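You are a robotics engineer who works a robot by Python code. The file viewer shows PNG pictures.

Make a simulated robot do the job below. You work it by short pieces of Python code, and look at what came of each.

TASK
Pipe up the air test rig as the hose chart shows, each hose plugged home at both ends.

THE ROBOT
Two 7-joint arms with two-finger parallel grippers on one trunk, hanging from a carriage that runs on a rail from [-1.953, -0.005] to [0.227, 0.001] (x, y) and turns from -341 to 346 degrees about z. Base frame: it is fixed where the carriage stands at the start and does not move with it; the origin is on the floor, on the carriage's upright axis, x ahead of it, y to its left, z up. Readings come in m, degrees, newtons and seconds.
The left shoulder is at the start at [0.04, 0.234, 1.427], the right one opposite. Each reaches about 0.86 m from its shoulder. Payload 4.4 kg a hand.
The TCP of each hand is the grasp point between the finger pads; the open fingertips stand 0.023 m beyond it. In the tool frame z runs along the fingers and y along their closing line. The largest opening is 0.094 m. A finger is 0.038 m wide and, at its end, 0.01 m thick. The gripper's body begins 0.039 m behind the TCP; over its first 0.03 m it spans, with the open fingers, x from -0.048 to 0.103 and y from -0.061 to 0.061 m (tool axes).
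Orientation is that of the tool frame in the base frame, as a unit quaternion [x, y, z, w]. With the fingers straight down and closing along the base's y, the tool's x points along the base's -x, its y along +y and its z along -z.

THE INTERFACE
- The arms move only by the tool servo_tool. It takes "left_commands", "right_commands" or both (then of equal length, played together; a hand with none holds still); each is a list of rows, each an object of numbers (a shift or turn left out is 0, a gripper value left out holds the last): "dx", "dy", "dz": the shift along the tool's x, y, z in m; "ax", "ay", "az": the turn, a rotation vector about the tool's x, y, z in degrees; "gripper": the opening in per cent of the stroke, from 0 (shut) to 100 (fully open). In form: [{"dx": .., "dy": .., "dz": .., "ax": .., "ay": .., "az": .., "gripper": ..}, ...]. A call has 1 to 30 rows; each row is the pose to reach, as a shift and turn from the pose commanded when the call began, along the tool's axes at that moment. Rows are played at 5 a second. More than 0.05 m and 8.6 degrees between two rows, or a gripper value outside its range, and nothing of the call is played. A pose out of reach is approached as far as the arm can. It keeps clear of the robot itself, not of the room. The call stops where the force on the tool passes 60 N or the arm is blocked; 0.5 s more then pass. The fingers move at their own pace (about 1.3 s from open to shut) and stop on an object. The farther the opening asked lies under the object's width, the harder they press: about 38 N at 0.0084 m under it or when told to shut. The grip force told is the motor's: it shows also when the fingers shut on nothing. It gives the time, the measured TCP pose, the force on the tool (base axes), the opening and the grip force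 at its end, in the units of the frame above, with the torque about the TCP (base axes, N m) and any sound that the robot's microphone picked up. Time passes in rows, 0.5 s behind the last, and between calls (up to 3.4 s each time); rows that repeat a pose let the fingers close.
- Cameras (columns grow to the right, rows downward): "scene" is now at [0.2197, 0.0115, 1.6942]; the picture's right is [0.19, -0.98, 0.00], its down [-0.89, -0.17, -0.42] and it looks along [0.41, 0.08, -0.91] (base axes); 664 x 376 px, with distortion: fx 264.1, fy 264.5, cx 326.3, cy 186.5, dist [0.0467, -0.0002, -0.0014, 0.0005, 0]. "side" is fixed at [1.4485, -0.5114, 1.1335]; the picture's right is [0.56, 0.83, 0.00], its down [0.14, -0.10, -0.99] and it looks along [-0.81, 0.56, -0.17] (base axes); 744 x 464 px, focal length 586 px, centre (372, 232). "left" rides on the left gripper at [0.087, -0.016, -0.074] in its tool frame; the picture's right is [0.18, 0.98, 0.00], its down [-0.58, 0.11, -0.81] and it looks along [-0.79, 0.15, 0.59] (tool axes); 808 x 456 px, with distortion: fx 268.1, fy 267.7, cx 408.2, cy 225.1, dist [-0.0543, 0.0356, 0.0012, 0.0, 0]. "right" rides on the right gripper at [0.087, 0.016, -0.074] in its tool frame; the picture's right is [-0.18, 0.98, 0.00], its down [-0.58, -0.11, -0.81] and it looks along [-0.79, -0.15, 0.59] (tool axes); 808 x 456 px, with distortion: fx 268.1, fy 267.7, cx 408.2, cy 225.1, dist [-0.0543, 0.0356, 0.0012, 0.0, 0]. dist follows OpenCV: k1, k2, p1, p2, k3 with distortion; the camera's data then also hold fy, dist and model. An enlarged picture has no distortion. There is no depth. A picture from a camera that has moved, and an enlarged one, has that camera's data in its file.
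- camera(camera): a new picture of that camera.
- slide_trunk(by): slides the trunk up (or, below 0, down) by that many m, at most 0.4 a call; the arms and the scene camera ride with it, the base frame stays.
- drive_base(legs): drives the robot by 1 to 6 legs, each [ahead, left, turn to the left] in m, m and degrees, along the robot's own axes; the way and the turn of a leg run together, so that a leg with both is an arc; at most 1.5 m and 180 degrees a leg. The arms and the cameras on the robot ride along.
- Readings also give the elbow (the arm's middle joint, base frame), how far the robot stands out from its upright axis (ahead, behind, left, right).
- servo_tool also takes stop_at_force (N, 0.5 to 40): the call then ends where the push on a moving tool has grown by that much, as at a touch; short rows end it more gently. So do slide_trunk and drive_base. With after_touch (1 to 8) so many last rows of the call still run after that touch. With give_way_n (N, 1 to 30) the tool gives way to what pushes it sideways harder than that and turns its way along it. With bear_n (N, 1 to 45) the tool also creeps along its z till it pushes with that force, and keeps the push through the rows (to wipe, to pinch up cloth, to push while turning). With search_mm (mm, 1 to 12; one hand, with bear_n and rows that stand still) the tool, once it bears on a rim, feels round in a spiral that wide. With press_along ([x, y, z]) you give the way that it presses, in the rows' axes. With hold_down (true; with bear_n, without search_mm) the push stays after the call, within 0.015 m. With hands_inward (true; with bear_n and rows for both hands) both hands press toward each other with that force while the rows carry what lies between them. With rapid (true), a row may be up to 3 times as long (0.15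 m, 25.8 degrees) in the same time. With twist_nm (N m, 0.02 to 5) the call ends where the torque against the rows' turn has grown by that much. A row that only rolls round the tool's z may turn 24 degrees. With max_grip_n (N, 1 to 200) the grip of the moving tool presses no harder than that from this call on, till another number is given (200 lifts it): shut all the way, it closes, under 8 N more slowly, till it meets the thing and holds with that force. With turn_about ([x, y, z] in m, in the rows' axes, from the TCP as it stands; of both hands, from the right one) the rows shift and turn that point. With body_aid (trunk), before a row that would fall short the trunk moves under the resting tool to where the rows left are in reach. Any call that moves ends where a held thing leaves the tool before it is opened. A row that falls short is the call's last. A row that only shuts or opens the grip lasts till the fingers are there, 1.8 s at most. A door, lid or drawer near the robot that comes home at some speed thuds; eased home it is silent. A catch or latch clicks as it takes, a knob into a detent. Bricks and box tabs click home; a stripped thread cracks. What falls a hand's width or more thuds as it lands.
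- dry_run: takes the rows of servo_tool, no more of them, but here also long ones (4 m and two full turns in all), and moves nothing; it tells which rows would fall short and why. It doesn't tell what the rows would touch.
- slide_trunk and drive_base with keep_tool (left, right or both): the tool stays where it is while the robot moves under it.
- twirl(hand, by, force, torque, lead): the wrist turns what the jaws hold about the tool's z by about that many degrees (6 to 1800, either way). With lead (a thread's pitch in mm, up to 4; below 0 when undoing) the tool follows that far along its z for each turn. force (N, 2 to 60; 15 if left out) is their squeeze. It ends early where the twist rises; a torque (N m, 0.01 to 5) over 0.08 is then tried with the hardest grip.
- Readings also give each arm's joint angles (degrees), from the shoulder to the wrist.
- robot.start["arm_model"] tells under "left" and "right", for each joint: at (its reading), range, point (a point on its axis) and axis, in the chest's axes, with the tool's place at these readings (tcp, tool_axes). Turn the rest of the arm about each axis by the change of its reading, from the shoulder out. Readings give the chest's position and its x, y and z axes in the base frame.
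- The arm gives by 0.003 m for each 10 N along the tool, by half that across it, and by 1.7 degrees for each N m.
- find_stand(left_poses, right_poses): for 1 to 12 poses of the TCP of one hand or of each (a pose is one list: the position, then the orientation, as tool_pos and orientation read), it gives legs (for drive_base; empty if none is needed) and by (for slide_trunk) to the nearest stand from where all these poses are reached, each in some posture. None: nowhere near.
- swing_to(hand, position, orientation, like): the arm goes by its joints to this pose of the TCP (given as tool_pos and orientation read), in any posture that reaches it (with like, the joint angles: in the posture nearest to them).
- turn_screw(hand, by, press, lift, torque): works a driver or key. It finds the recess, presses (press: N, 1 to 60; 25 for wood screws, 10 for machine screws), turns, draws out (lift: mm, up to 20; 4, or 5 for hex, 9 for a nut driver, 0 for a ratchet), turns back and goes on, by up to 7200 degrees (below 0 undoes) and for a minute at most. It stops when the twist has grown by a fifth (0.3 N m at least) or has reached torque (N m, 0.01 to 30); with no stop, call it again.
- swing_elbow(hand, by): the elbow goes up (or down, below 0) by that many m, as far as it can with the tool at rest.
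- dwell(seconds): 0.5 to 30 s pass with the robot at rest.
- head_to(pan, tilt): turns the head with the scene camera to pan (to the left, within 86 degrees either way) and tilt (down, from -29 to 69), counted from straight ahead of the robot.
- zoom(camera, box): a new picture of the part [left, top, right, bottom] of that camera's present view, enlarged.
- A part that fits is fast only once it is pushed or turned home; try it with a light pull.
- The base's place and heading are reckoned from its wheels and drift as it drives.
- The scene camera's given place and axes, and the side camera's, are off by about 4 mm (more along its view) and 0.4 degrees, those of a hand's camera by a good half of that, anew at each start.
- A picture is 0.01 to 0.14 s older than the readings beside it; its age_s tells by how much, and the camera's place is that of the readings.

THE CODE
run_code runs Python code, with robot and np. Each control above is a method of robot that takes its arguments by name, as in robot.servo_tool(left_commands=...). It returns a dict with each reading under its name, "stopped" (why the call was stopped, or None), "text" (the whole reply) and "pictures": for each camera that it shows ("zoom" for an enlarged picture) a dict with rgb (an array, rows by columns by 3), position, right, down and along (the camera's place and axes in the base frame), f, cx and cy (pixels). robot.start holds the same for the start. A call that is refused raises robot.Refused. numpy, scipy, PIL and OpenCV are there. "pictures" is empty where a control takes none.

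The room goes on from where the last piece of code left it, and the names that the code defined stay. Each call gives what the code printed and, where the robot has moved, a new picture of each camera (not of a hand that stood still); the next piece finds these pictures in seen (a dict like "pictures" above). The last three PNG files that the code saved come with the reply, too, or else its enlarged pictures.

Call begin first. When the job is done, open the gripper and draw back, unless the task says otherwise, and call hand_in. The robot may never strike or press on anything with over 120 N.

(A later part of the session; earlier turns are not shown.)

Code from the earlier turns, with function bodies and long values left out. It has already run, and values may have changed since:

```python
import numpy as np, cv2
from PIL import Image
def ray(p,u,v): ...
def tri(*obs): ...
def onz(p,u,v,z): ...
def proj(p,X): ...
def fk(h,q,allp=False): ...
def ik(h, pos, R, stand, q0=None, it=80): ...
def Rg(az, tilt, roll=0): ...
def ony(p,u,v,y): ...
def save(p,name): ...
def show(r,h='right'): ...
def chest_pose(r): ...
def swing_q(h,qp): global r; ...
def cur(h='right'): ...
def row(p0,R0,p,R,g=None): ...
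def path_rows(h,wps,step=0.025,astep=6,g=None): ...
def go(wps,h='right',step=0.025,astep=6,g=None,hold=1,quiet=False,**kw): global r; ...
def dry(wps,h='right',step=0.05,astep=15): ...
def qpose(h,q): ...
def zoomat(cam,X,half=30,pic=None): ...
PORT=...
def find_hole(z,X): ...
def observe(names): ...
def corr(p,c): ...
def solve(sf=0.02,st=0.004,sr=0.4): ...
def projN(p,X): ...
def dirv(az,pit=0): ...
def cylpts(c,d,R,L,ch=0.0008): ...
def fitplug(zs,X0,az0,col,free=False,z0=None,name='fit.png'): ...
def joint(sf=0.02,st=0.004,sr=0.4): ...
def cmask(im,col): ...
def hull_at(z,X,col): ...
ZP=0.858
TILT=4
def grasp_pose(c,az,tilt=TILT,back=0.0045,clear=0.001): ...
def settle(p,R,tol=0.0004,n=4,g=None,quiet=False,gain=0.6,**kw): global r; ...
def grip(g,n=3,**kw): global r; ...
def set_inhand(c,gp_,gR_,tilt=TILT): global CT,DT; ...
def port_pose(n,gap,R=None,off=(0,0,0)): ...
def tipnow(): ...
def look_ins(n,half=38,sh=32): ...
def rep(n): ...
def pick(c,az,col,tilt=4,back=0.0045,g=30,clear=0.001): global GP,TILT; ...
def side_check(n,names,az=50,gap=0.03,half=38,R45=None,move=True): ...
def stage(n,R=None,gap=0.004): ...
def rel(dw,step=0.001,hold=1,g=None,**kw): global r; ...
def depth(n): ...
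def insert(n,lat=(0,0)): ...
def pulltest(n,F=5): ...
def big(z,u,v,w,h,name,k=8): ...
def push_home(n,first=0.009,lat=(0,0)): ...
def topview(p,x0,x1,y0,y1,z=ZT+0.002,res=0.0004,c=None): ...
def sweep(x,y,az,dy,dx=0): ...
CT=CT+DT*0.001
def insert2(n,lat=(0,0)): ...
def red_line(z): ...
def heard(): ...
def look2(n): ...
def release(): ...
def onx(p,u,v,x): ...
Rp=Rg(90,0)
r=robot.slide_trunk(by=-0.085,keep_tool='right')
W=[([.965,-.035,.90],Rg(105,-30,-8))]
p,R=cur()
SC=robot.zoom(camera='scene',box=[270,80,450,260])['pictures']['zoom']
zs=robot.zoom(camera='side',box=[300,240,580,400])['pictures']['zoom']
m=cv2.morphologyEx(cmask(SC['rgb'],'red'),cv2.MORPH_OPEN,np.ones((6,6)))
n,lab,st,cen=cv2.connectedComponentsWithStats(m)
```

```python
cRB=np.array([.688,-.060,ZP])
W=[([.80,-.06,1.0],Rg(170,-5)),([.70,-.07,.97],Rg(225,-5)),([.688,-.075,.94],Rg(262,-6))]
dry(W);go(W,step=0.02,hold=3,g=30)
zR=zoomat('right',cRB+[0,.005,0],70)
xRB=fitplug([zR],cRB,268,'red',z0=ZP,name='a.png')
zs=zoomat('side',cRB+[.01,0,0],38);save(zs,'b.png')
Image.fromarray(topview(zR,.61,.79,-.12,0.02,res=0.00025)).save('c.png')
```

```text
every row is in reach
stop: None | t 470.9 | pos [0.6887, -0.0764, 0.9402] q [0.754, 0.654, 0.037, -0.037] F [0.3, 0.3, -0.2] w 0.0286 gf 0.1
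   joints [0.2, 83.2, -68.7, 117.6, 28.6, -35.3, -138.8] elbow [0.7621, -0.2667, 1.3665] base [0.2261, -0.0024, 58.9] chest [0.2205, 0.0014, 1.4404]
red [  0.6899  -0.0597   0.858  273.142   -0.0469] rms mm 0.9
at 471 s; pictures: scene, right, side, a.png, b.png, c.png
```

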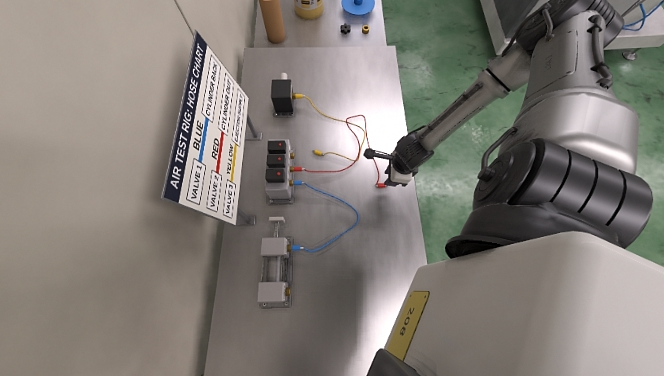

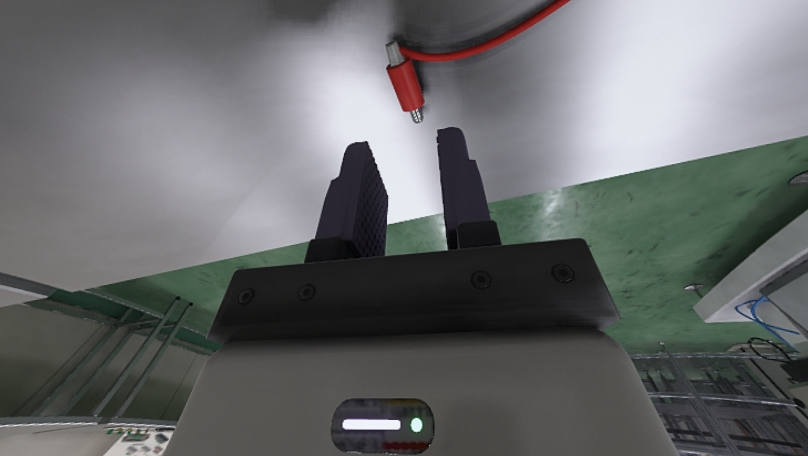

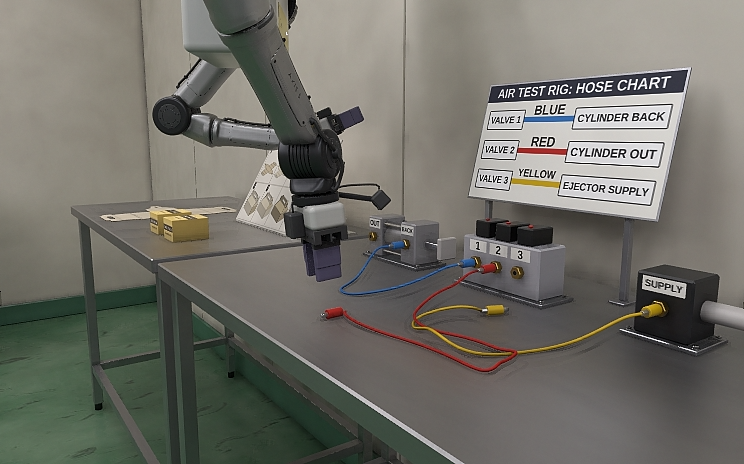

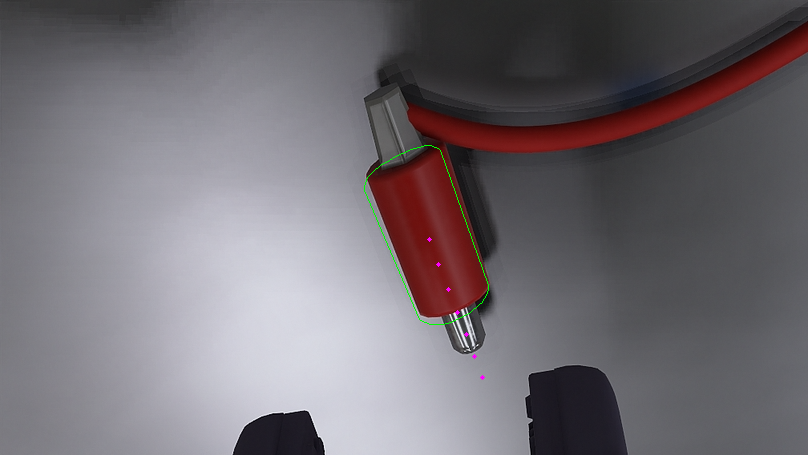

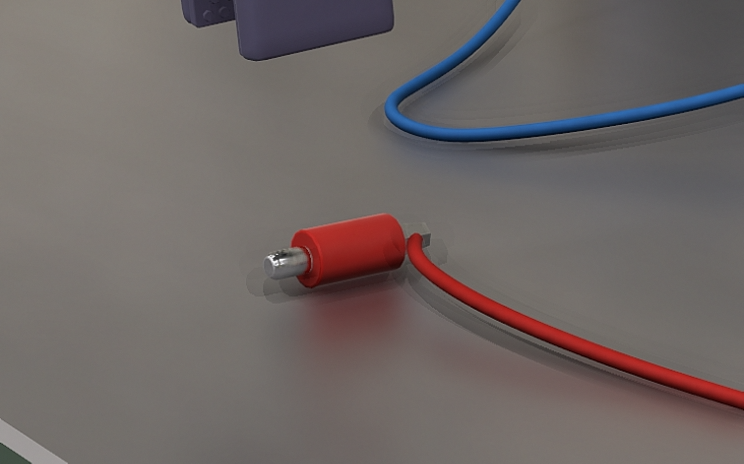

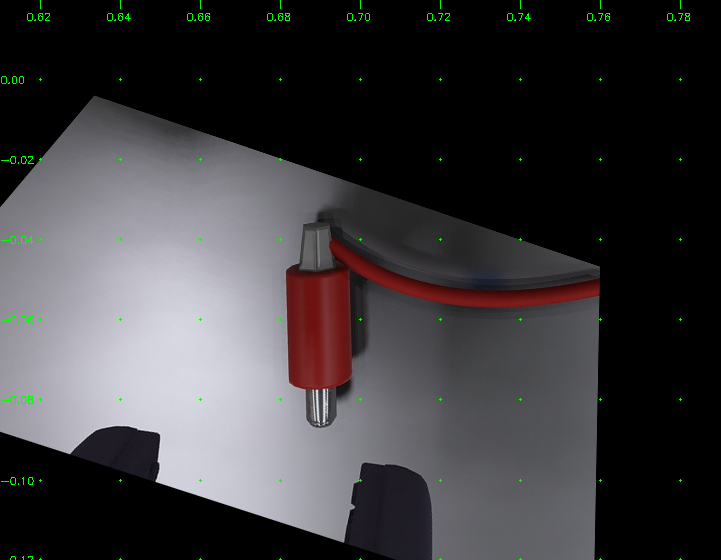

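```python
ok=pick(np.array([.6897,-.0603,ZP]),272,'red',tilt=0,back=-0.024,g=28)
print(ok)
if ok:
    p,R=cur()
    go([(p+[0,0,.04],R)],step=0.008)
    W=[([.60,-.10,.92],Rg(215,0)),([.45,-.10,.92],Rg(185,0)),([.28,-.08,.92],Rg(175,0))]
    dry(W);go(W,step=0.012,astep=4);print(heard())
```

```text
stop: None | t 472.4 | pos [0.688, -0.0781, 0.8957] q [0.695, 0.719, 0.001, 0.0] F [-0.2, 0.4, -0.1] w 0.0265 gf 0.2
   joints [3.7, 76.2, -71.4, 109.8, 34.8, -40.1, -156.0] elbow [0.7538, -0.2557, 1.3254] base [0.2261, -0.0024, 58.9] chest [0.2204, 0.0015, 1.4404]
red [  0.6911  -0.0627   0.858  269.2465 -27.2058] rms mm 5.8
stop: None | t 474.6 | pos [0.6937, -0.0807, 0.8743] q [0.701, 0.713, 0.001, 0.0] F [-0.1, 0.5, 0.0] w 0.0265 gf 0.1
   joints [3.6, 73.7, -71.8, 105.4, 35.1, -38.2, -156.6] elbow [0.749, -0.2537, 1.3079] base [0.2261, -0.0024, 58.9] chest [0.2205, 0.0014, 1.4404]
settled [[3.0, -0.6, 1.0], [-0.1, 0.9, 0.3]] [ 2.1922 -0.6915 -0.2   ] 0.13 F [-0.6, -1.0, 0.1]
stop: None | t 477.5 | pos [0.6903, -0.0823, 0.8732] q [0.704, 0.711, 0.001, 0.0] F [-1.1, 0.5, 0.1] w 0.0131 gf 37.8
   joints [3.3, 73.5, -71.7, 105.4, 34.7, -38.3, -155.8] elbow [0.7511, -0.2569, 1.3039] base [0.2261, -0.0024, 58.9] chest [0.2205, 0.0014, 1.4404]
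in hand [0.0208 0.     0.0155] [-1.  0.  0.]
True
stop: None | t 479.1 | pos [0.6923, -0.0801, 0.9151] q [0.704, 0.711, 0.001, 0.0] F [0.7, -0.6, 0.8] w 0.0131 gf 38.0
   joints [3.6, 78.9, -71.1, 112.7, 35.4, -40.3, -154.1] elbow [0.7611, -0.2606, 1.3412] base [0.2261, -0.0024, 58.9] chest [0.2205, 0.0014, 1.4404]
every row is in reach
stop: None | t 488.5 | pos [0.2785, -0.0782, 0.9217] q [0.999, -0.044, -0.001, 0.0] F [0.3, -0.4, 0.4] w 0.0131 gf 38.2
   joints [-29.4, 31.0, -70.6, 122.9, -18.4, -85.0, -42.1] elbow [0.5046, -0.3074, 1.1426] base [0.2261, -0.0024, 58.9] chest [0.2209, 0.0005, 1.4397]
[]
at 488 s; pictures: scene, right, side, a.png, b.png
```

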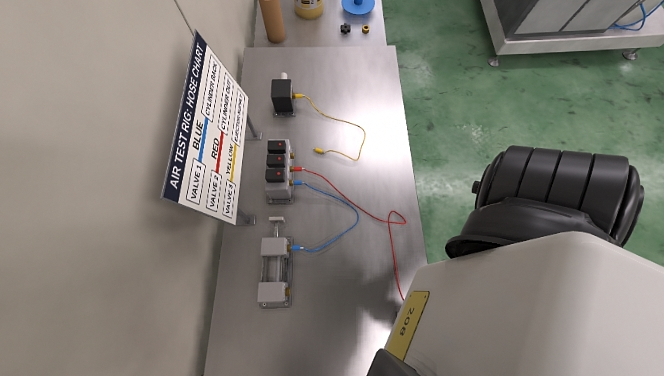

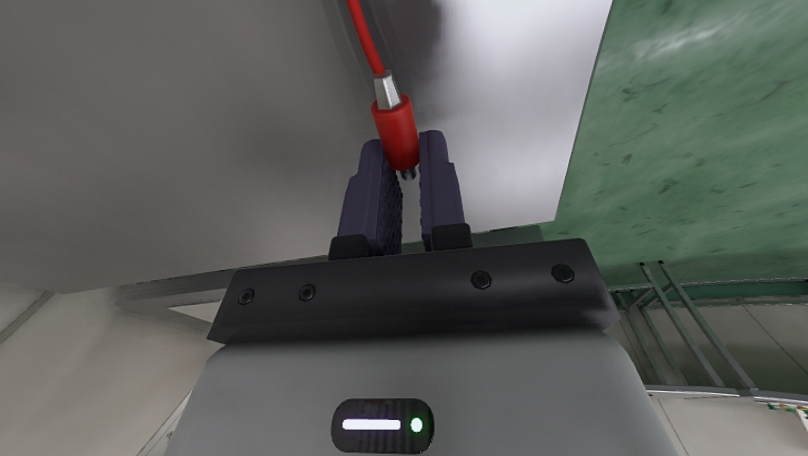

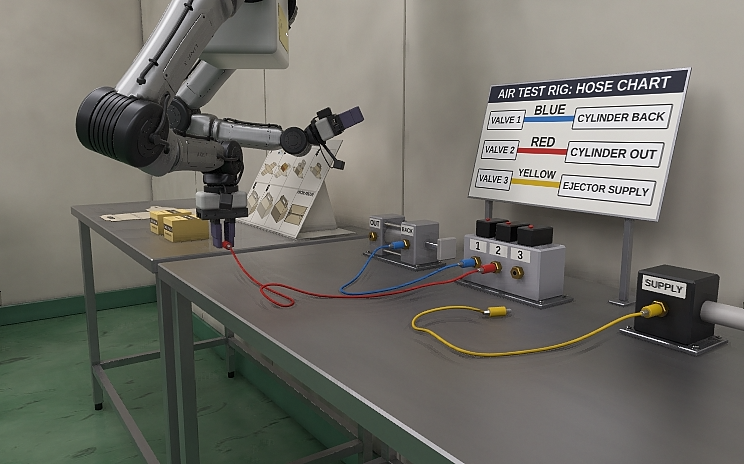

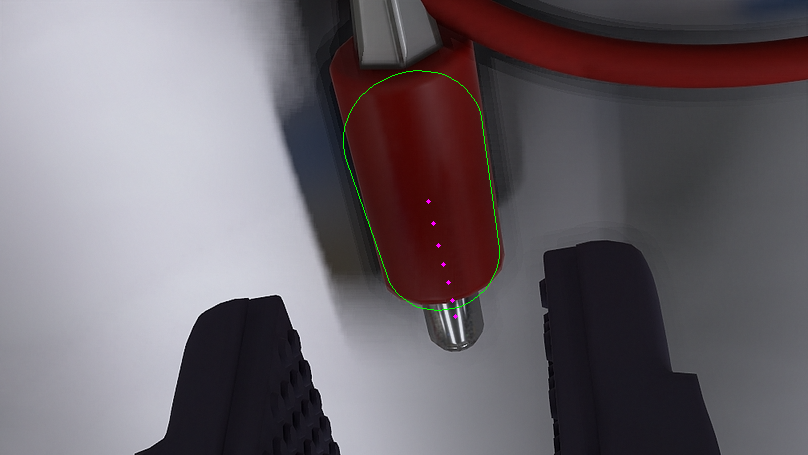

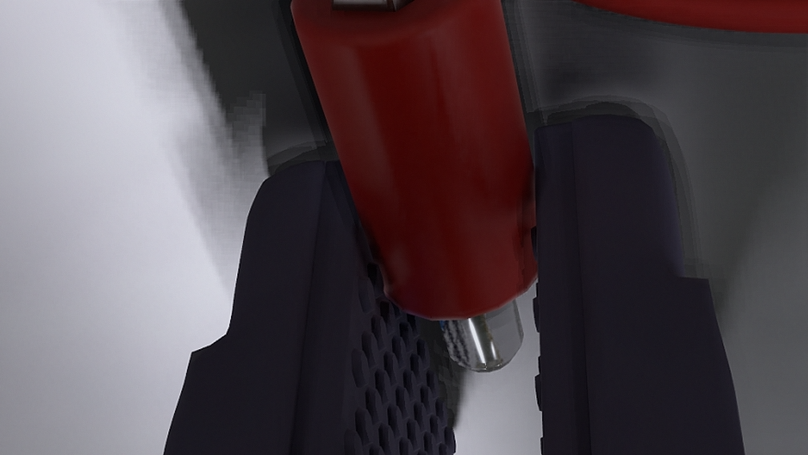

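```python
SC=robot.zoom(camera='scene',box=[340,180,440,270])['pictures']['zoom'];save(SC,'a.png')
zs=robot.zoom(camera='side',box=[220,235,350,316])['pictures']['zoom'];save(zs,'b.png')
```

```text
at 488 s; pictures: a.png, b.png
```

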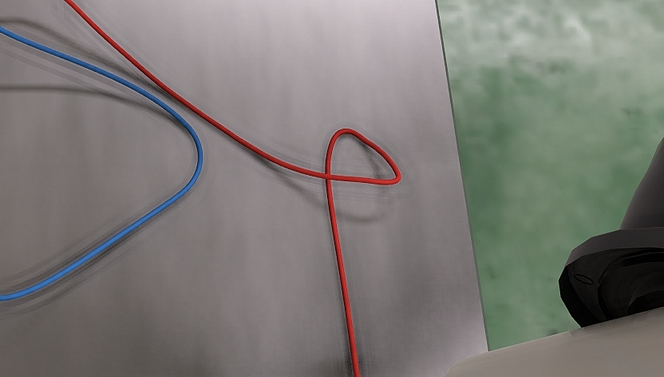

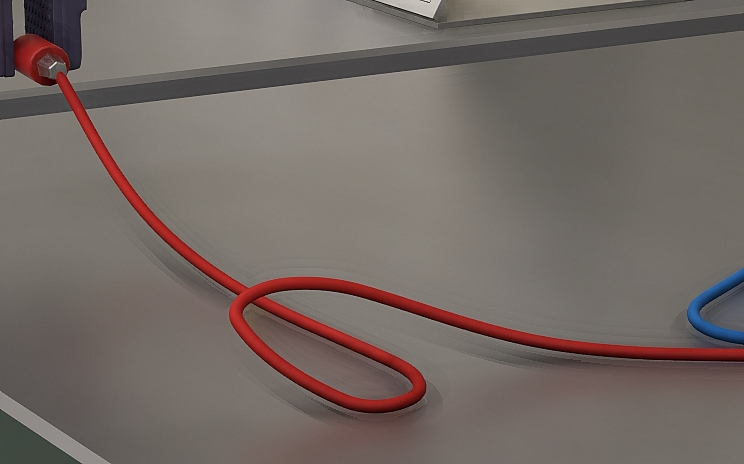

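```python
W=[([.22,-.13,.96],Rg(195,0)),([.16,-.18,.97],Rg(205,0))]
dry(W);go(W,step=0.008,astep=4,stop_at_force=2.5);print(heard())
zs=robot.zoom(camera='side',box=[130,190,500,400])['pictures']['zoom'];save(zs,'b.png')
```

```text
every row is in reach
stop: None | t 495.4 | pos [0.1597, -0.1804, 0.9694] q [0.977, 0.214, -0.001, 0.0] F [0.2, 0.4, -0.3] w 0.0132 gf 37.9
   joints [-35.6, 25.7, -90.7, 115.7, -35.9, -90.4, -55.5] elbow [0.4505, -0.329, 1.1511] base [0.2261, -0.0024, 58.9] chest [0.2206, 0.0005, 1.4397]
[]
at 496 s; pictures: scene, right, side, b.png
```

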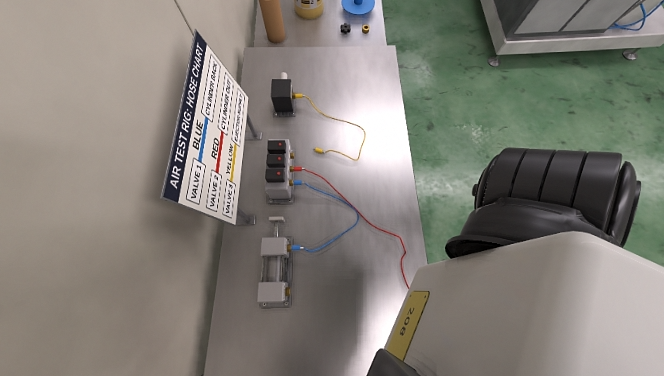

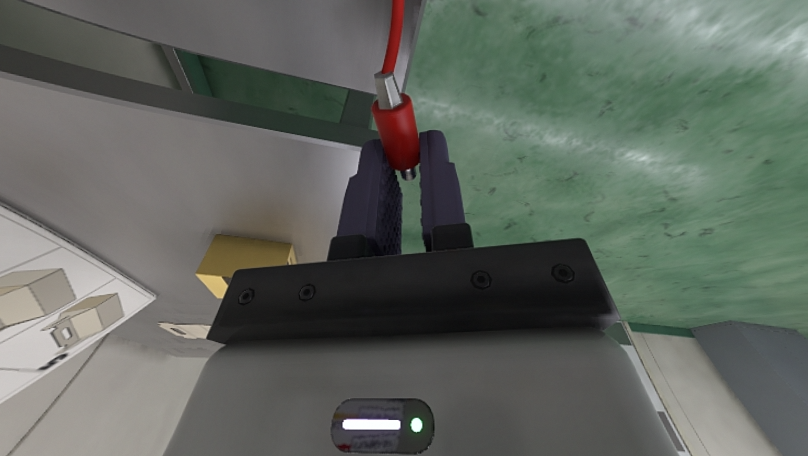

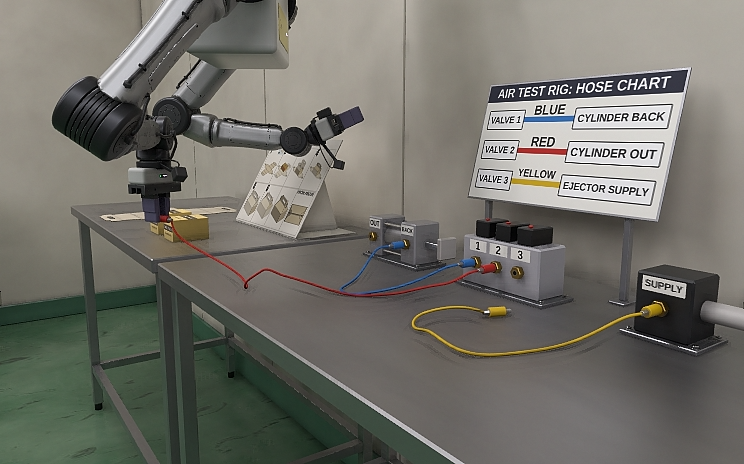

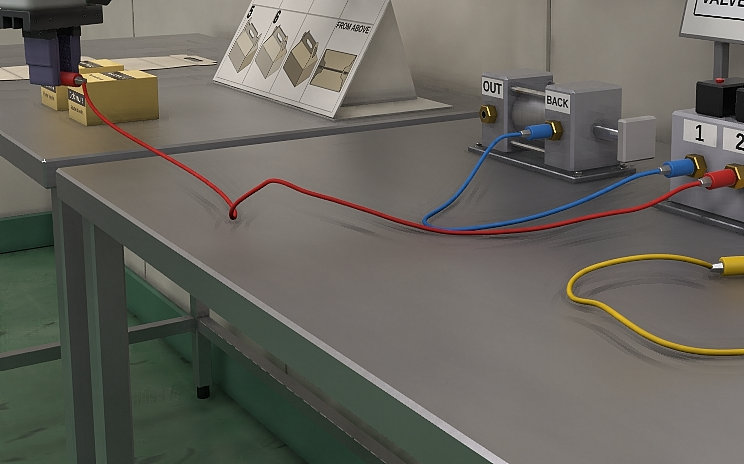

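```python
W=[([.19,-.07,.94],Rg(180,0)),([.23,.02,.92],Rg(160,0)),([.29,.08,.90],Rg(140,0)),([.29,.08,.882],Rg(140,0))]
dry(W);go(W,step=0.012,astep=4);print(heard())
go([([.29,.08,.8735],Rg(140,0))],step=0.002,hold=2,stop_at_force=3)
p,R=cur();cRB=p+R@CT;cRB[2]=ZP
grip(26,4)
go([(p+[0,0,.03],R),(p+[0,0,.06],Rg(140,-5))],step=0.01,hold=3,g=30)
zR=zoomat('right',cRB,70)
xRB=fitplug([zR],cRB,140,'red',z0=ZP,name='a.png')
zs=zoomat('side',cRB,38);save(zs,'b.png')
```

```text
every row is in reach
stop: None | t 501.7 | pos [0.2878, 0.0807, 0.8824] q [0.941, -0.339, 0.0, 0.0] F [-1.3, -0.1, 0.0] w 0.0129 gf 37.7
   joints [-24.6, 9.0, -50.3, 109.8, -13.2, -87.2, -31.3] elbow [0.4012, -0.2217, 1.0933] base [0.2261, -0.0024, 58.9] chest [0.2208, 0.0006, 1.4397]
[]
stop: None | t 503.3 | pos [0.2915, 0.0816, 0.8741] q [0.939, -0.343, 0.001, 0.001] F [0.1, -0.1, 0.0] w 0.0129 gf 38.2
   joints [-24.4, 9.1, -49.8, 108.3, -12.9, -85.8, -30.9] elbow [0.4021, -0.2197, 1.0933] base [0.2261, -0.0024, 58.9] chest [0.2207, 0.0005, 1.4397]
stop: None | t 504.7 | pos [0.2915, 0.0816, 0.8741] q [0.939, -0.343, 0.001, 0.001] F [0.2, 0.0, 0.5] w 0.024 gf 0.1
   joints [-24.4, 9.1, -49.8, 108.3, -12.9, -85.8, -30.9] elbow [0.4021, -0.2197, 1.0933] base [0.2261, -0.0024, 58.9] chest [0.2208, 0.0005, 1.4397]
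stop: None | t 506.8 | pos [0.2901, 0.0797, 0.9341] q [0.938, -0.343, 0.039, 0.015] F [-0.6, 0.2, 0.1] w 0.0281 gf 0.0
   joints [-25.0, 7.6, -52.1, 117.7, -17.7, -100.1, -32.2] elbow [0.3915, -0.2163, 1.0908] base [0.2261, -0.0024, 58.9] chest [0.2207, 0.0006, 1.4397]
red [  0.31     0.0647   0.858  139.9397   0.0051] rms mm 0.28
at 507 s; pictures: scene, right, side, a.png, b.png
```

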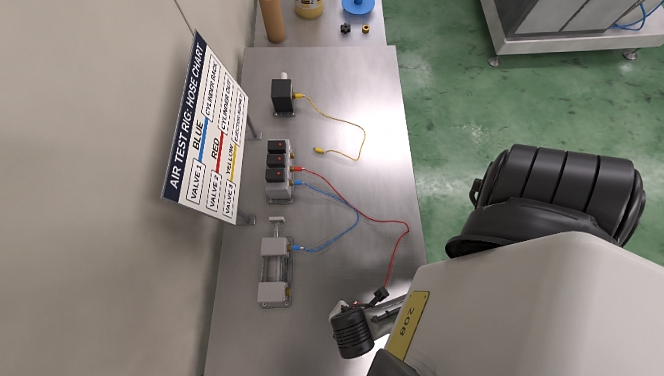

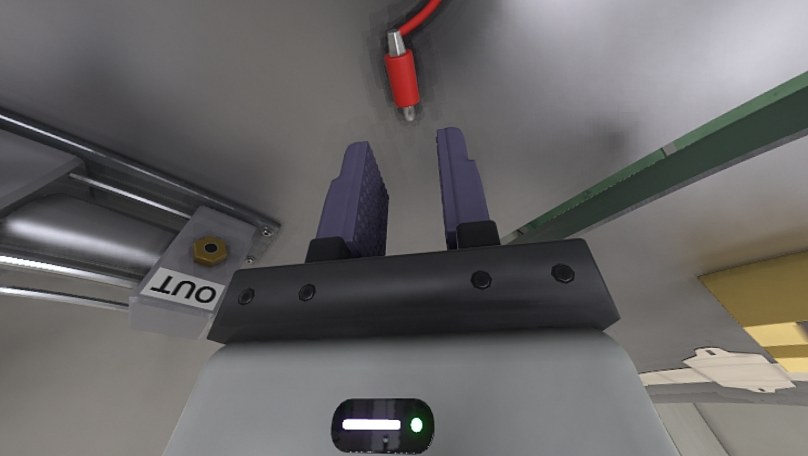

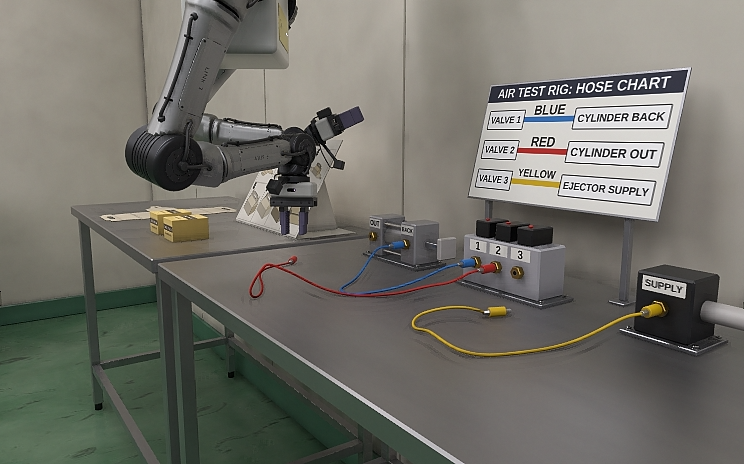

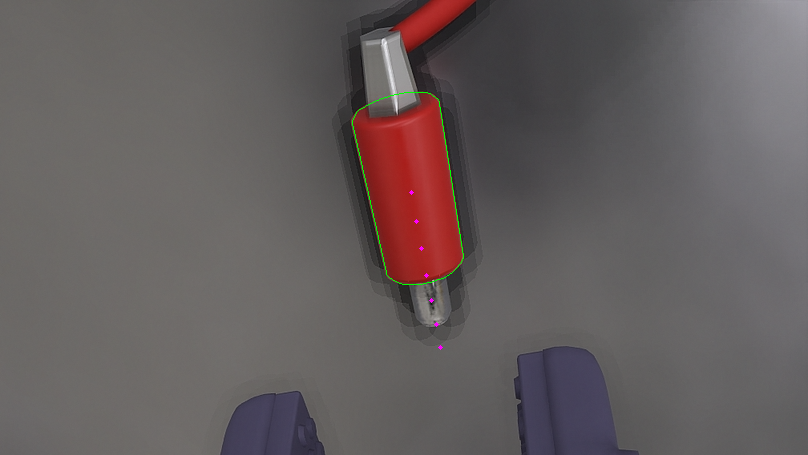

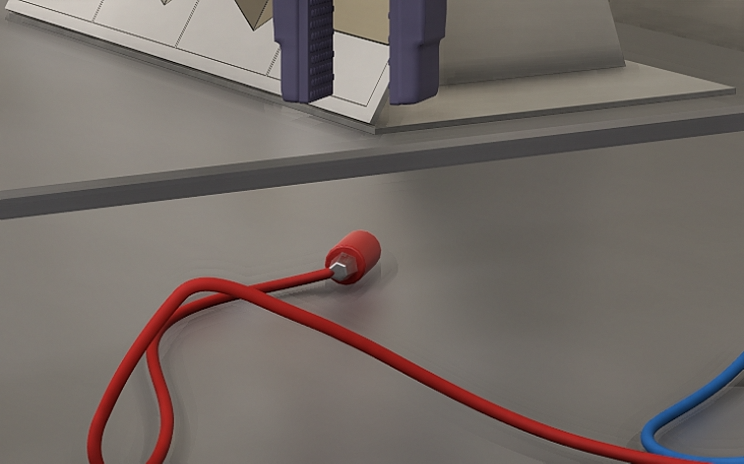

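```python
ok=pick(xRB[:3],xRB[3],'red',tilt=3,back=0.004,g=28)
print(ok)
if ok:
    p,R=cur()
    go([(p+[0,0,.045],R)],step=0.008)
    PORT['out']=np.array([.3563,.2400,.9018])
    pp,RR=port_pose('out',0.045)
    W=[([.335,.11,.925],Rg(110,TILT)),(pp,RR)]
    dry(W);go(W,step=0.012,astep=4);print(heard())
    side_check('out',['out'],az=57,gap=0.035)
```

```text
stop: None | t 508.5 | pos [0.319, 0.0591, 0.897] q [0.939, -0.343, -0.023, -0.01] F [0.3, -0.3, -0.5] w 0.0265 gf 0.0
   joints [-27.3, 15.3, -47.6, 116.8, -8.9, -84.9, -32.1] elbow [0.428, -0.2511, 1.1014] base [0.2261, -0.0024, 58.9] chest [0.2208, 0.0005, 1.4397]
red [  0.3104   0.0645   0.858  139.8937  -0.197 ] rms mm 0.29
stop: stopped in row 9 (right hand): the force on the tool changed by as much as was asked; the commanded pose now lies on the row's line, as far along as the tool got | t 510.8 | pos [0.3189, 0.0565, 0.8769] q [0.939, -0.343, -0.023, -0.01] F [0.0, -0.5, 1.6] w 0.0265 gf 0.3
   joints [-26.8, 15.2, -47.5, 113.3, -8.5, -82.0, -31.8] elbow [0.4302, -0.2507, 1.0998] base [0.2261, -0.0024, 58.9] chest [0.2208, 0.0005, 1.4396]
False
at 511 s; pictures: scene, right, side, a.png
```

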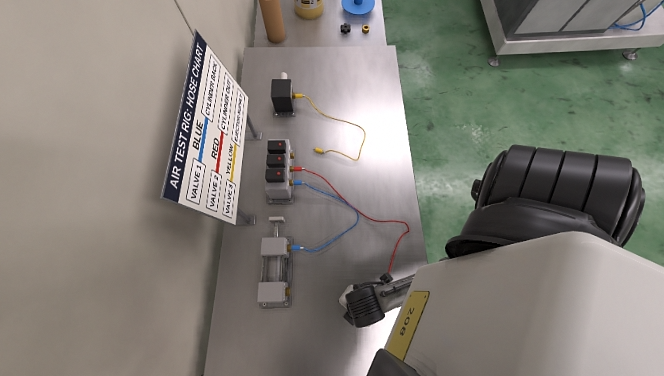

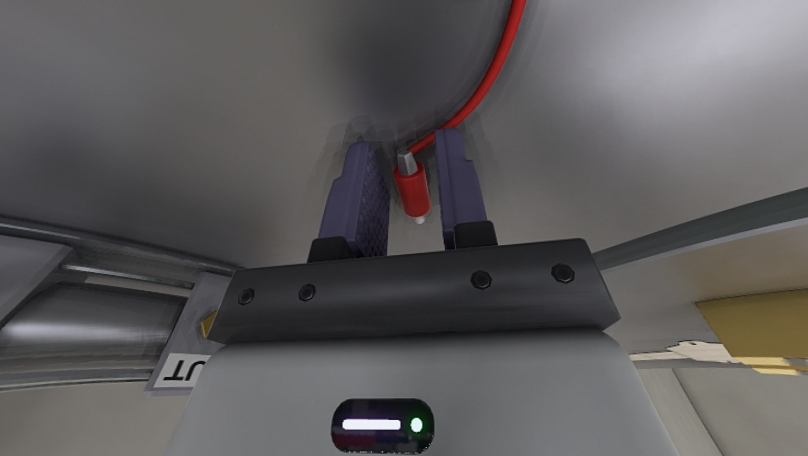

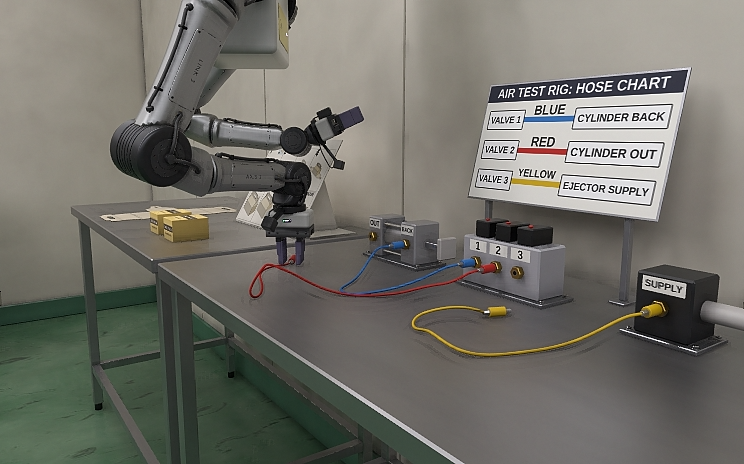

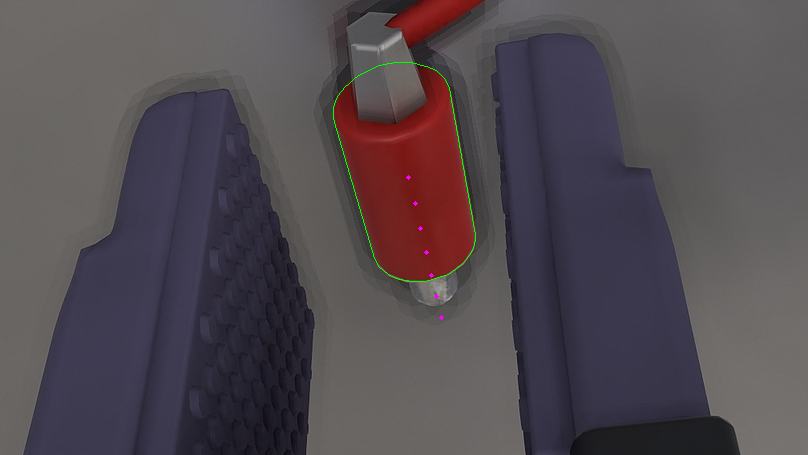

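```python
p,R=cur();go([(p+[0,0,.02],R)],step=0.005)
ok=pick(xRB[:3],xRB[3],'red',tilt=0,back=-0.018,g=28)
print(ok)
if ok:
    p,R=cur()
    go([(p+[0,0,.012],R)],step=0.006)
    go([([.33,.115,.886],Rg(110,0)),([.345,.15,.884],Rg(92,0))],step=0.008,astep=4)
    go([([.345,.152,.8738],Rg(92,0))],step=0.002,hold=2,stop_at_force=3)
    p,R=cur();cRB=p+R@CT;cRB[2]=ZP
    grip(26,4)
    go([(p+[0,0,.03],R),(p+[0,-.005,.06],Rg(92,-5))],step=0.01,hold=3,g=30)
    zR=zoomat('right',cRB,70)
    xRB=fitplug([zR],cRB,92,'red',z0=ZP,name='a.png')
```

```text
stop: None | t 512.3 | pos [0.3181, 0.0564, 0.8977] q [0.939, -0.343, -0.023, -0.01] F [0.0, 0.1, -0.5] w 0.0265 gf 0.1
   joints [-27.3, 15.5, -47.7, 117.1, -8.9, -85.1, -32.0] elbow [0.4283, -0.2533, 1.1025] base [0.2261, -0.0024, 58.9] chest [0.2208, 0.0005, 1.4397]
stop: None | t 513.6 | pos [0.3008, 0.0733, 0.8963] q [0.939, -0.343, -0.003, 0.001] F [-0.2, 1.1, -0.1] w 0.0265 gf 0.1
   joints [-25.4, 11.2, -49.6, 113.9, -12.1, -89.0, -31.5] elbow [0.4088, -0.2321, 1.0943] base [0.2261, -0.0024, 58.9] chest [0.2208, 0.0006, 1.4397]
red [  0.3083   0.0654   0.858  140.5274   0.0663] rms mm 0.2
stop: None | t 515.8 | pos [0.3002, 0.0728, 0.8741] q [0.941, -0.339, 0.002, 0.0] F [0.9, -0.5, 0.5] w 0.0265 gf 0.1
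   joints [-24.6, 11.0, -49.7, 109.4, -12.2, -85.4, -31.0] elbow [0.4122, -0.2296, 1.0934] base [0.2261, -0.0024, 58.9] chest [0.2208, 0.0005, 1.4397]
settled [[0.6, -0.2, 0.7], [0.6, -0.2, 0.7]] [-0.2544 -0.5438 -0.3   ] 0.37 F [2.1, -0.4, 3.1]
stop: None | t 518.9 | pos [0.2988, 0.0725, 0.8731] q [0.94, -0.341, 0.0, 0.001] F [-1.0, -0.6, 0.3] w 0.0136 gf 37.9
   joints [-24.6, 10.8, -49.6, 109.3, -11.9, -85.4, -31.0] elbow [0.4099, -0.228, 1.0921] base [0.2261, -0.0024, 58.9] chest [0.2207, 0.0006, 1.4397]
in hand [0.0127 0.     0.0154] [-1.  0.  0.]
True
stop: None | t 520.0 | pos [0.2998, 0.0736, 0.8851] q [0.94, -0.341, 0.0, 0.001] F [-0.2, -0.3, -0.5] w 0.0136 gf 38.2
   joints [-24.9, 10.9, -49.8, 111.6, -12.1, -87.4, -31.3] elbow [0.4099, -0.2294, 1.0931] base [0.2261, -0.0024, 58.9] chest [0.2207, 0.0005, 1.4397]
stop: None | t 522.9 | pos [0.3453, 0.1494, 0.8838] q [0.72, -0.694, -0.002, 0.0] F [-0.5, -0.4, -0.3] w 0.0136 gf 38.0
   joints [-24.1, -3.8, -31.7, 106.7, -15.3, -87.6, -4.4] elbow [0.3414, -0.1763, 1.0869] base [0.2261, -0.0024, 58.9] chest [0.2207, 0.0006, 1.4397]
stop: None | t 524.7 | pos [0.3438, 0.1538, 0.8739] q [0.72, -0.694, -0.002, 0.0] F [-0.3, 0.4, -0.7] w 0.0136 gf 37.7
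   joints [-23.4, -4.0, -31.5, 104.5, -15.2, -86.1, -4.1] elbow [0.3402, -0.1711, 1.0871] base [0.2261, -0.0024, 58.9] chest [0.2208, 0.0006, 1.4397]
stop: None | t 526.1 | pos [0.3441, 0.1533, 0.8737] q [0.718, -0.696, 0.0, -0.001] F [0.8, 0.3, 0.2] w 0.0245 gf 0.1
   joints [-23.5, -4.1, -31.5, 104.5, -15.5, -86.0, -3.9] elbow [0.3402, -0.1711, 1.0871] base [0.2261, -0.0024, 58.9] chest [0.2208, 0.0005, 1.4397]
stop: None | t 528.4 | pos [0.3442, 0.1484, 0.9329] q [0.72, -0.692, 0.034, 0.029] F [-0.1, -0.2, -0.6] w 0.0286 gf 0.0
   joints [-23.5, -5.9, -33.2, 113.8, -18.3, -101.3, -6.3] elbow [0.3315, -0.1619, 1.0885] base [0.2261, -0.0024, 58.9] chest [0.2208, 0.0005, 1.4397]
red [ 0.3452  0.1386  0.858  91.7911 -0.0418] rms mm 0.28
at 528 s; pictures: scene, right, side, b.png, a.png
```

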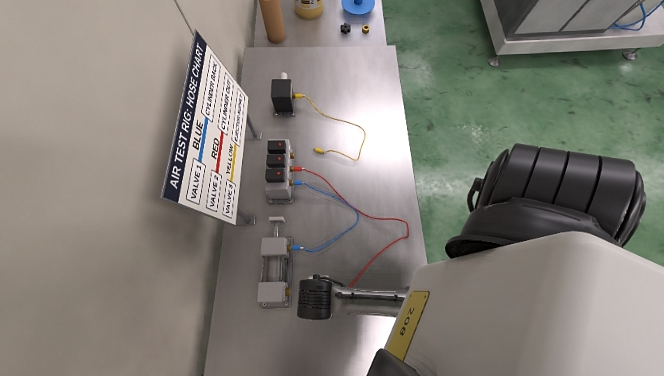

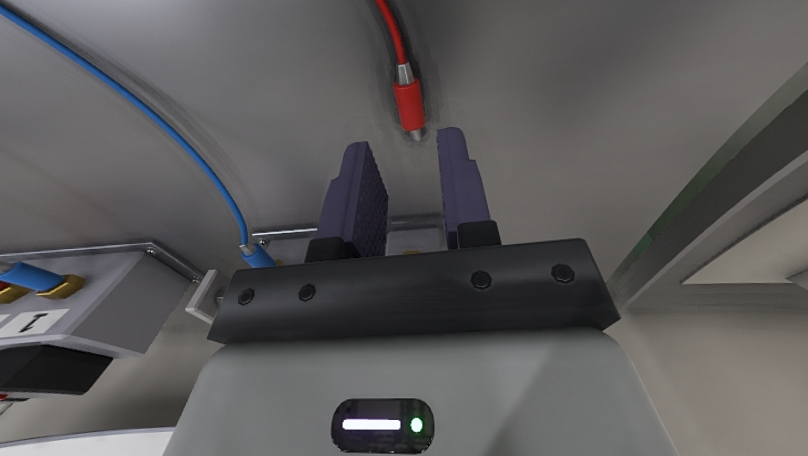

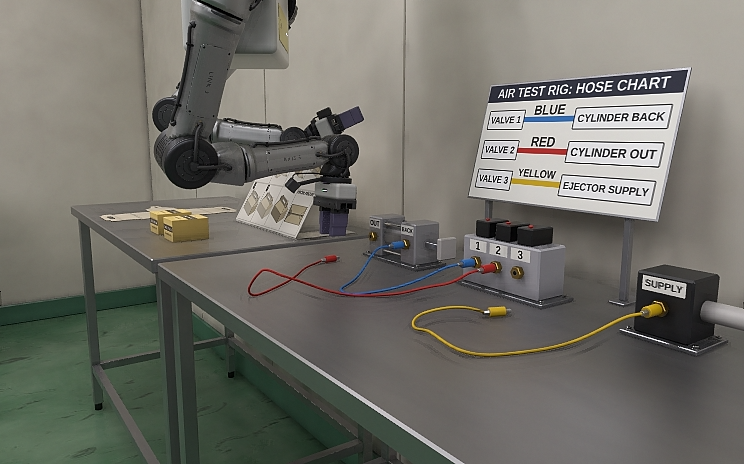

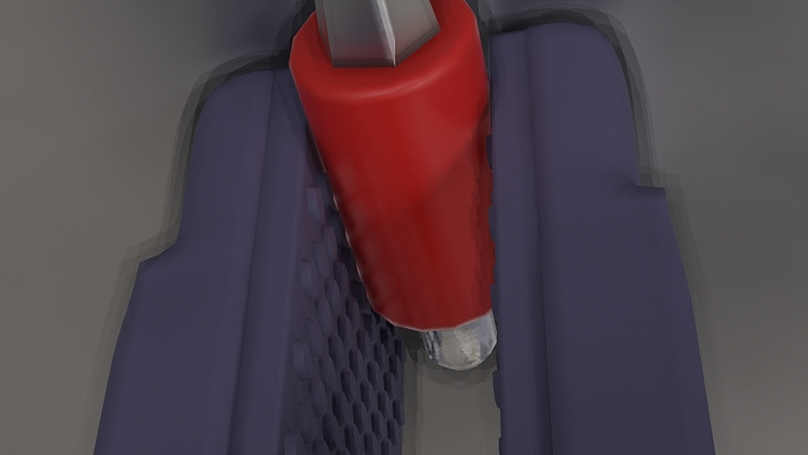

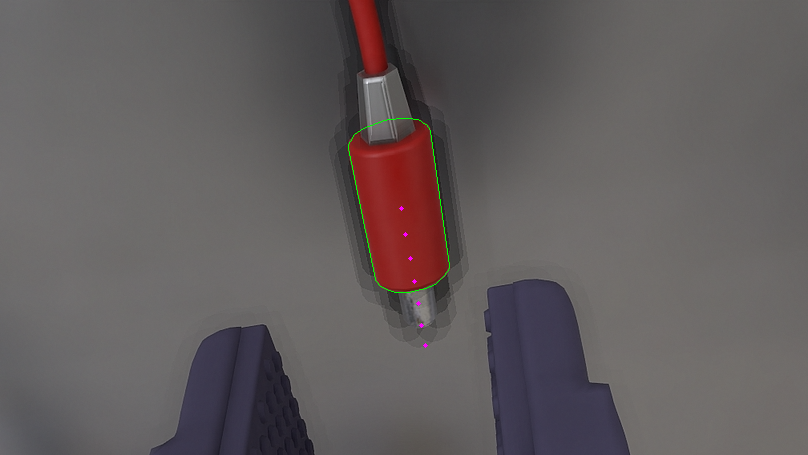

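```python
ok=pick(xRB[:3],xRB[3],'red',tilt=3,back=0.0045,g=28,clear=0.0012)
print(ok)
if ok:
    p,R=cur()
    go([(p+[0,0,.045],R)],step=0.008)
    PORT['out']=np.array([.3563,.2400,.9018])
    dry([port_pose('out',0.045),port_pose('out',-0.025)])
    go([port_pose('out',0.045)],step=0.012,astep=4);print(heard())
    side_check('out',['out'],az=60,gap=0.035)
```

```text
stop: None | t 529.9 | pos [0.3451, 0.1257, 0.8978] q [0.714, -0.699, -0.02, -0.017] F [0.0, -0.1, 0.2] w 0.0262 gf 0.0
   joints [-28.6, -1.2, -32.0, 112.8, -15.1, -85.6, -3.9] elbow [0.3394, -0.2097, 1.0972] base [0.2261, -0.0024, 58.9] chest [0.2208, 0.0005, 1.4397]
red [ 0.3445  0.1415  0.858  91.903   0.1842] rms mm 0.29
stop: None | t 532.1 | pos [0.3452, 0.13, 0.8766] q [0.72, -0.693, -0.017, -0.019] F [0.0, 0.0, 0.7] w 0.0262 gf 0.0
   joints [-27.1, -1.2, -32.0, 108.2, -15.0, -82.4, -3.7] elbow [0.3449, -0.2024, 1.0973] base [0.2261, -0.0024, 58.9] chest [0.2208, 0.0005, 1.4397]
settled [[-0.0, 1.0, 2.1], [-0.4, 1.1, -0.7]] [ 0.059   1.218  -0.6629] 0.3 F [-0.7, -0.8, 0.2]
stop: None | t 535.3 | pos [0.3453, 0.1301, 0.8738] q [0.718, -0.696, -0.017, -0.02] F [0.6, -1.2, 0.2] w 0.0138 gf 37.9
   joints [-27.3, -1.2, -31.7, 108.0, -14.9, -82.1, -3.4] elbow [0.3426, -0.1986, 1.0931] base [0.2261, -0.0024, 58.9] chest [0.2208, 0.0005, 1.4397]
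in hand [-0.0091  0.      0.0166] [-0.9986  0.      0.0523]
True
stop: None | t 536.9 | pos [0.3464, 0.1285, 0.9197] q [0.718, -0.696, -0.017, -0.02] F [0.1, 0.8, -0.2] w 0.0138 gf 37.7
   joints [-28.7, -1.4, -32.9, 116.5, -16.2, -89.4, -4.7] elbow [0.3382, -0.2063, 1.0978] base [0.2261, -0.0024, 58.9] chest [0.2208, 0.0006, 1.4397]
every row is in reach
stop: None | t 538.0 | pos [0.3558, 0.1605, 0.9171] q [0.707, -0.707, -0.019, -0.014] F [0.0, 0.3, -0.8] w 0.0138 gf 37.7
   joints [-24.1, -4.1, -31.1, 113.1, -14.9, -91.0, -4.7] elbow [0.336, -0.1721, 1.0873] base [0.2261, -0.0024, 58.9] chest [0.2207, 0.0004, 1.4397]
[]
stop: None | t 540.3 | pos [0.338, 0.1745, 0.9183] q [-0.502, 0.864, 0.014, 0.024] F [-0.4, -0.3, -0.3] w 0.0138 gf 38.1
   joints [-24.4, -8.2, -31.9, 110.4, -20.5, -89.9, 24.5] elbow [0.315, -0.1574, 1.0926] base [0.2261, -0.0024, 58.9] chest [0.2207, 0.0006, 1.4402]
out ((384.2779846191406, 253.552734375), (16.735944747924805, 27.011306762695312), 172.7854766845703) [401.855  231.9735]
offset px [-17.577   21.5792] mm/px 0.37621707867422266 3577.2
at 540 s; pictures: scene, right, side, a.png, b.png, c.png
```

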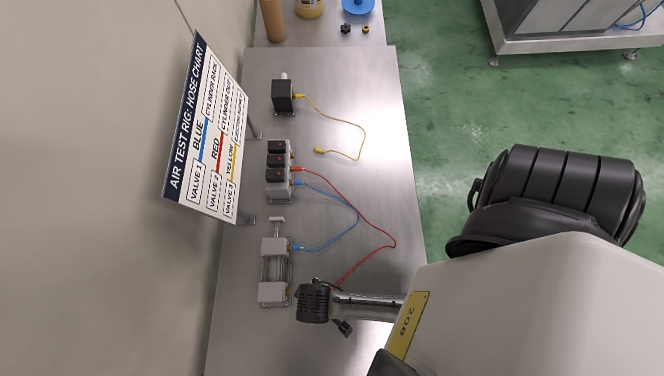

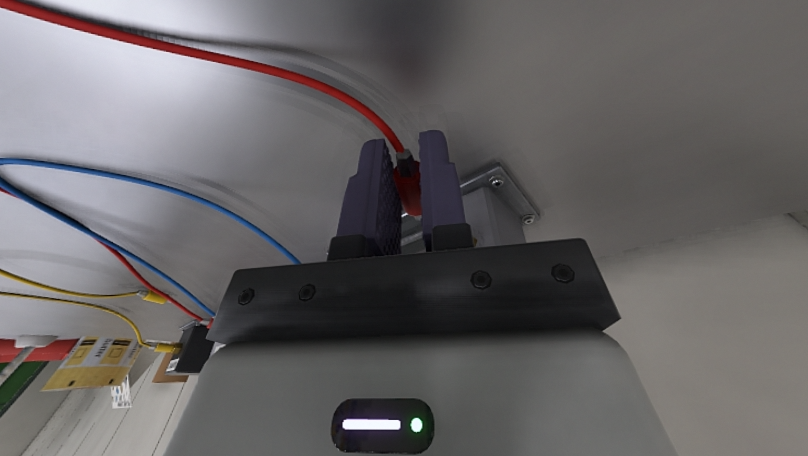

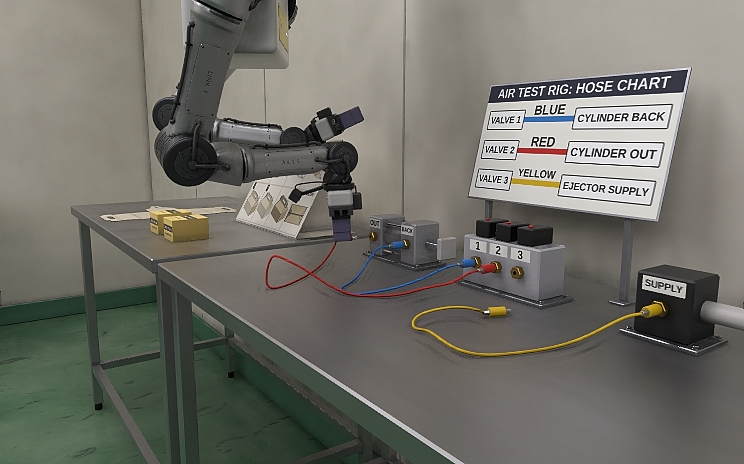

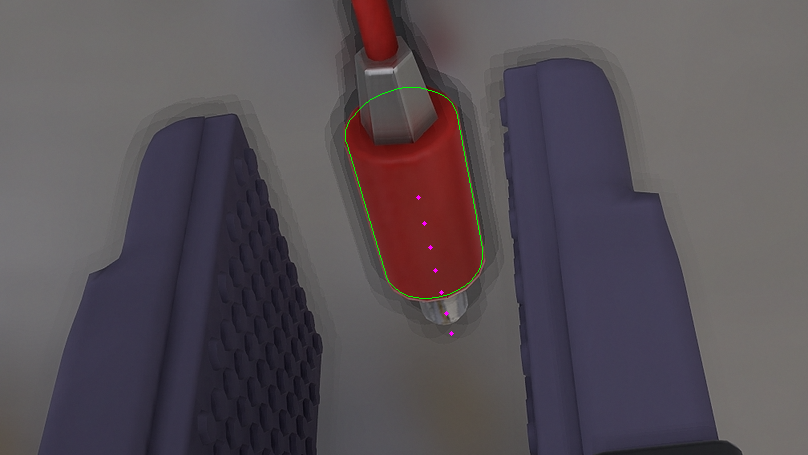

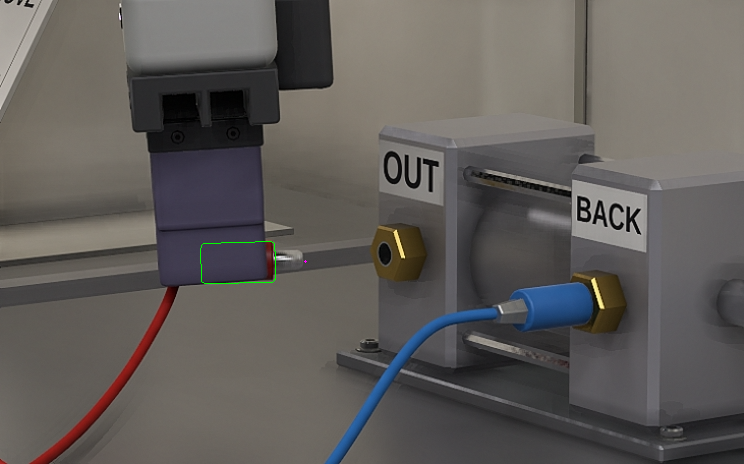

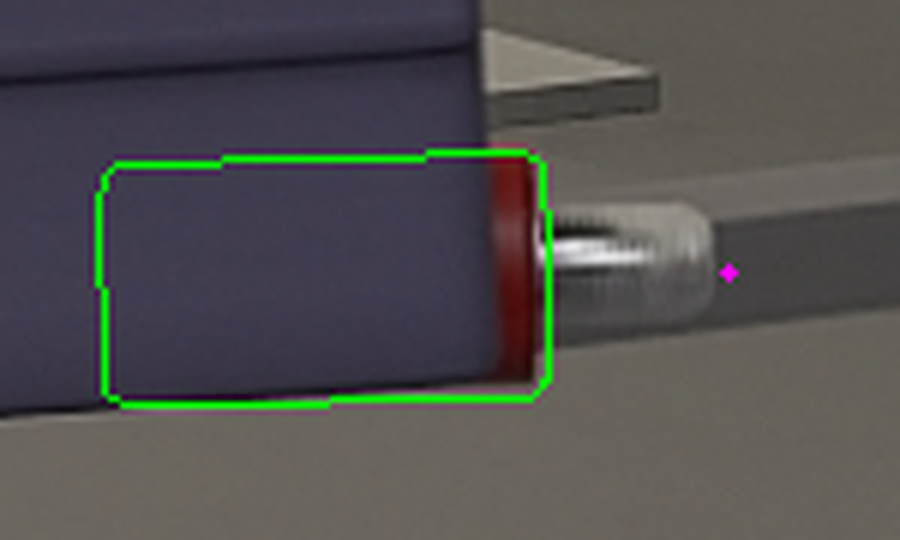

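```python
CT=CT-DT*0.0007;CT[2]-=0.0003
stage('out',gap=0.003);z,zs=look2('out')
```

```text
stop: None | t 544.4 | pos [0.3573, 0.2007, 0.917] q [0.71, -0.704, -0.019, -0.017] F [0.0, -0.1, 0.2] w 0.0138 gf 37.7
   joints [-14.7, -1.4, -36.8, 107.8, -10.0, -93.7, 2.6] elbow [0.3796, -0.1335, 1.0709] base [0.2261, -0.0024, 58.9] chest [0.2208, 0.0005, 1.4402]
settled [[0.9, -2.2, -0.6], [-0.1, 0.9, -0.5]] [-0.5     0.0482  0.6015] 0.18 F [0.1, -0.3, -0.6]
out tip-port mm [-0.5 -3.   0.6]
at 546 s; pictures: scene, right, side, a.png, b.png, c.png
```

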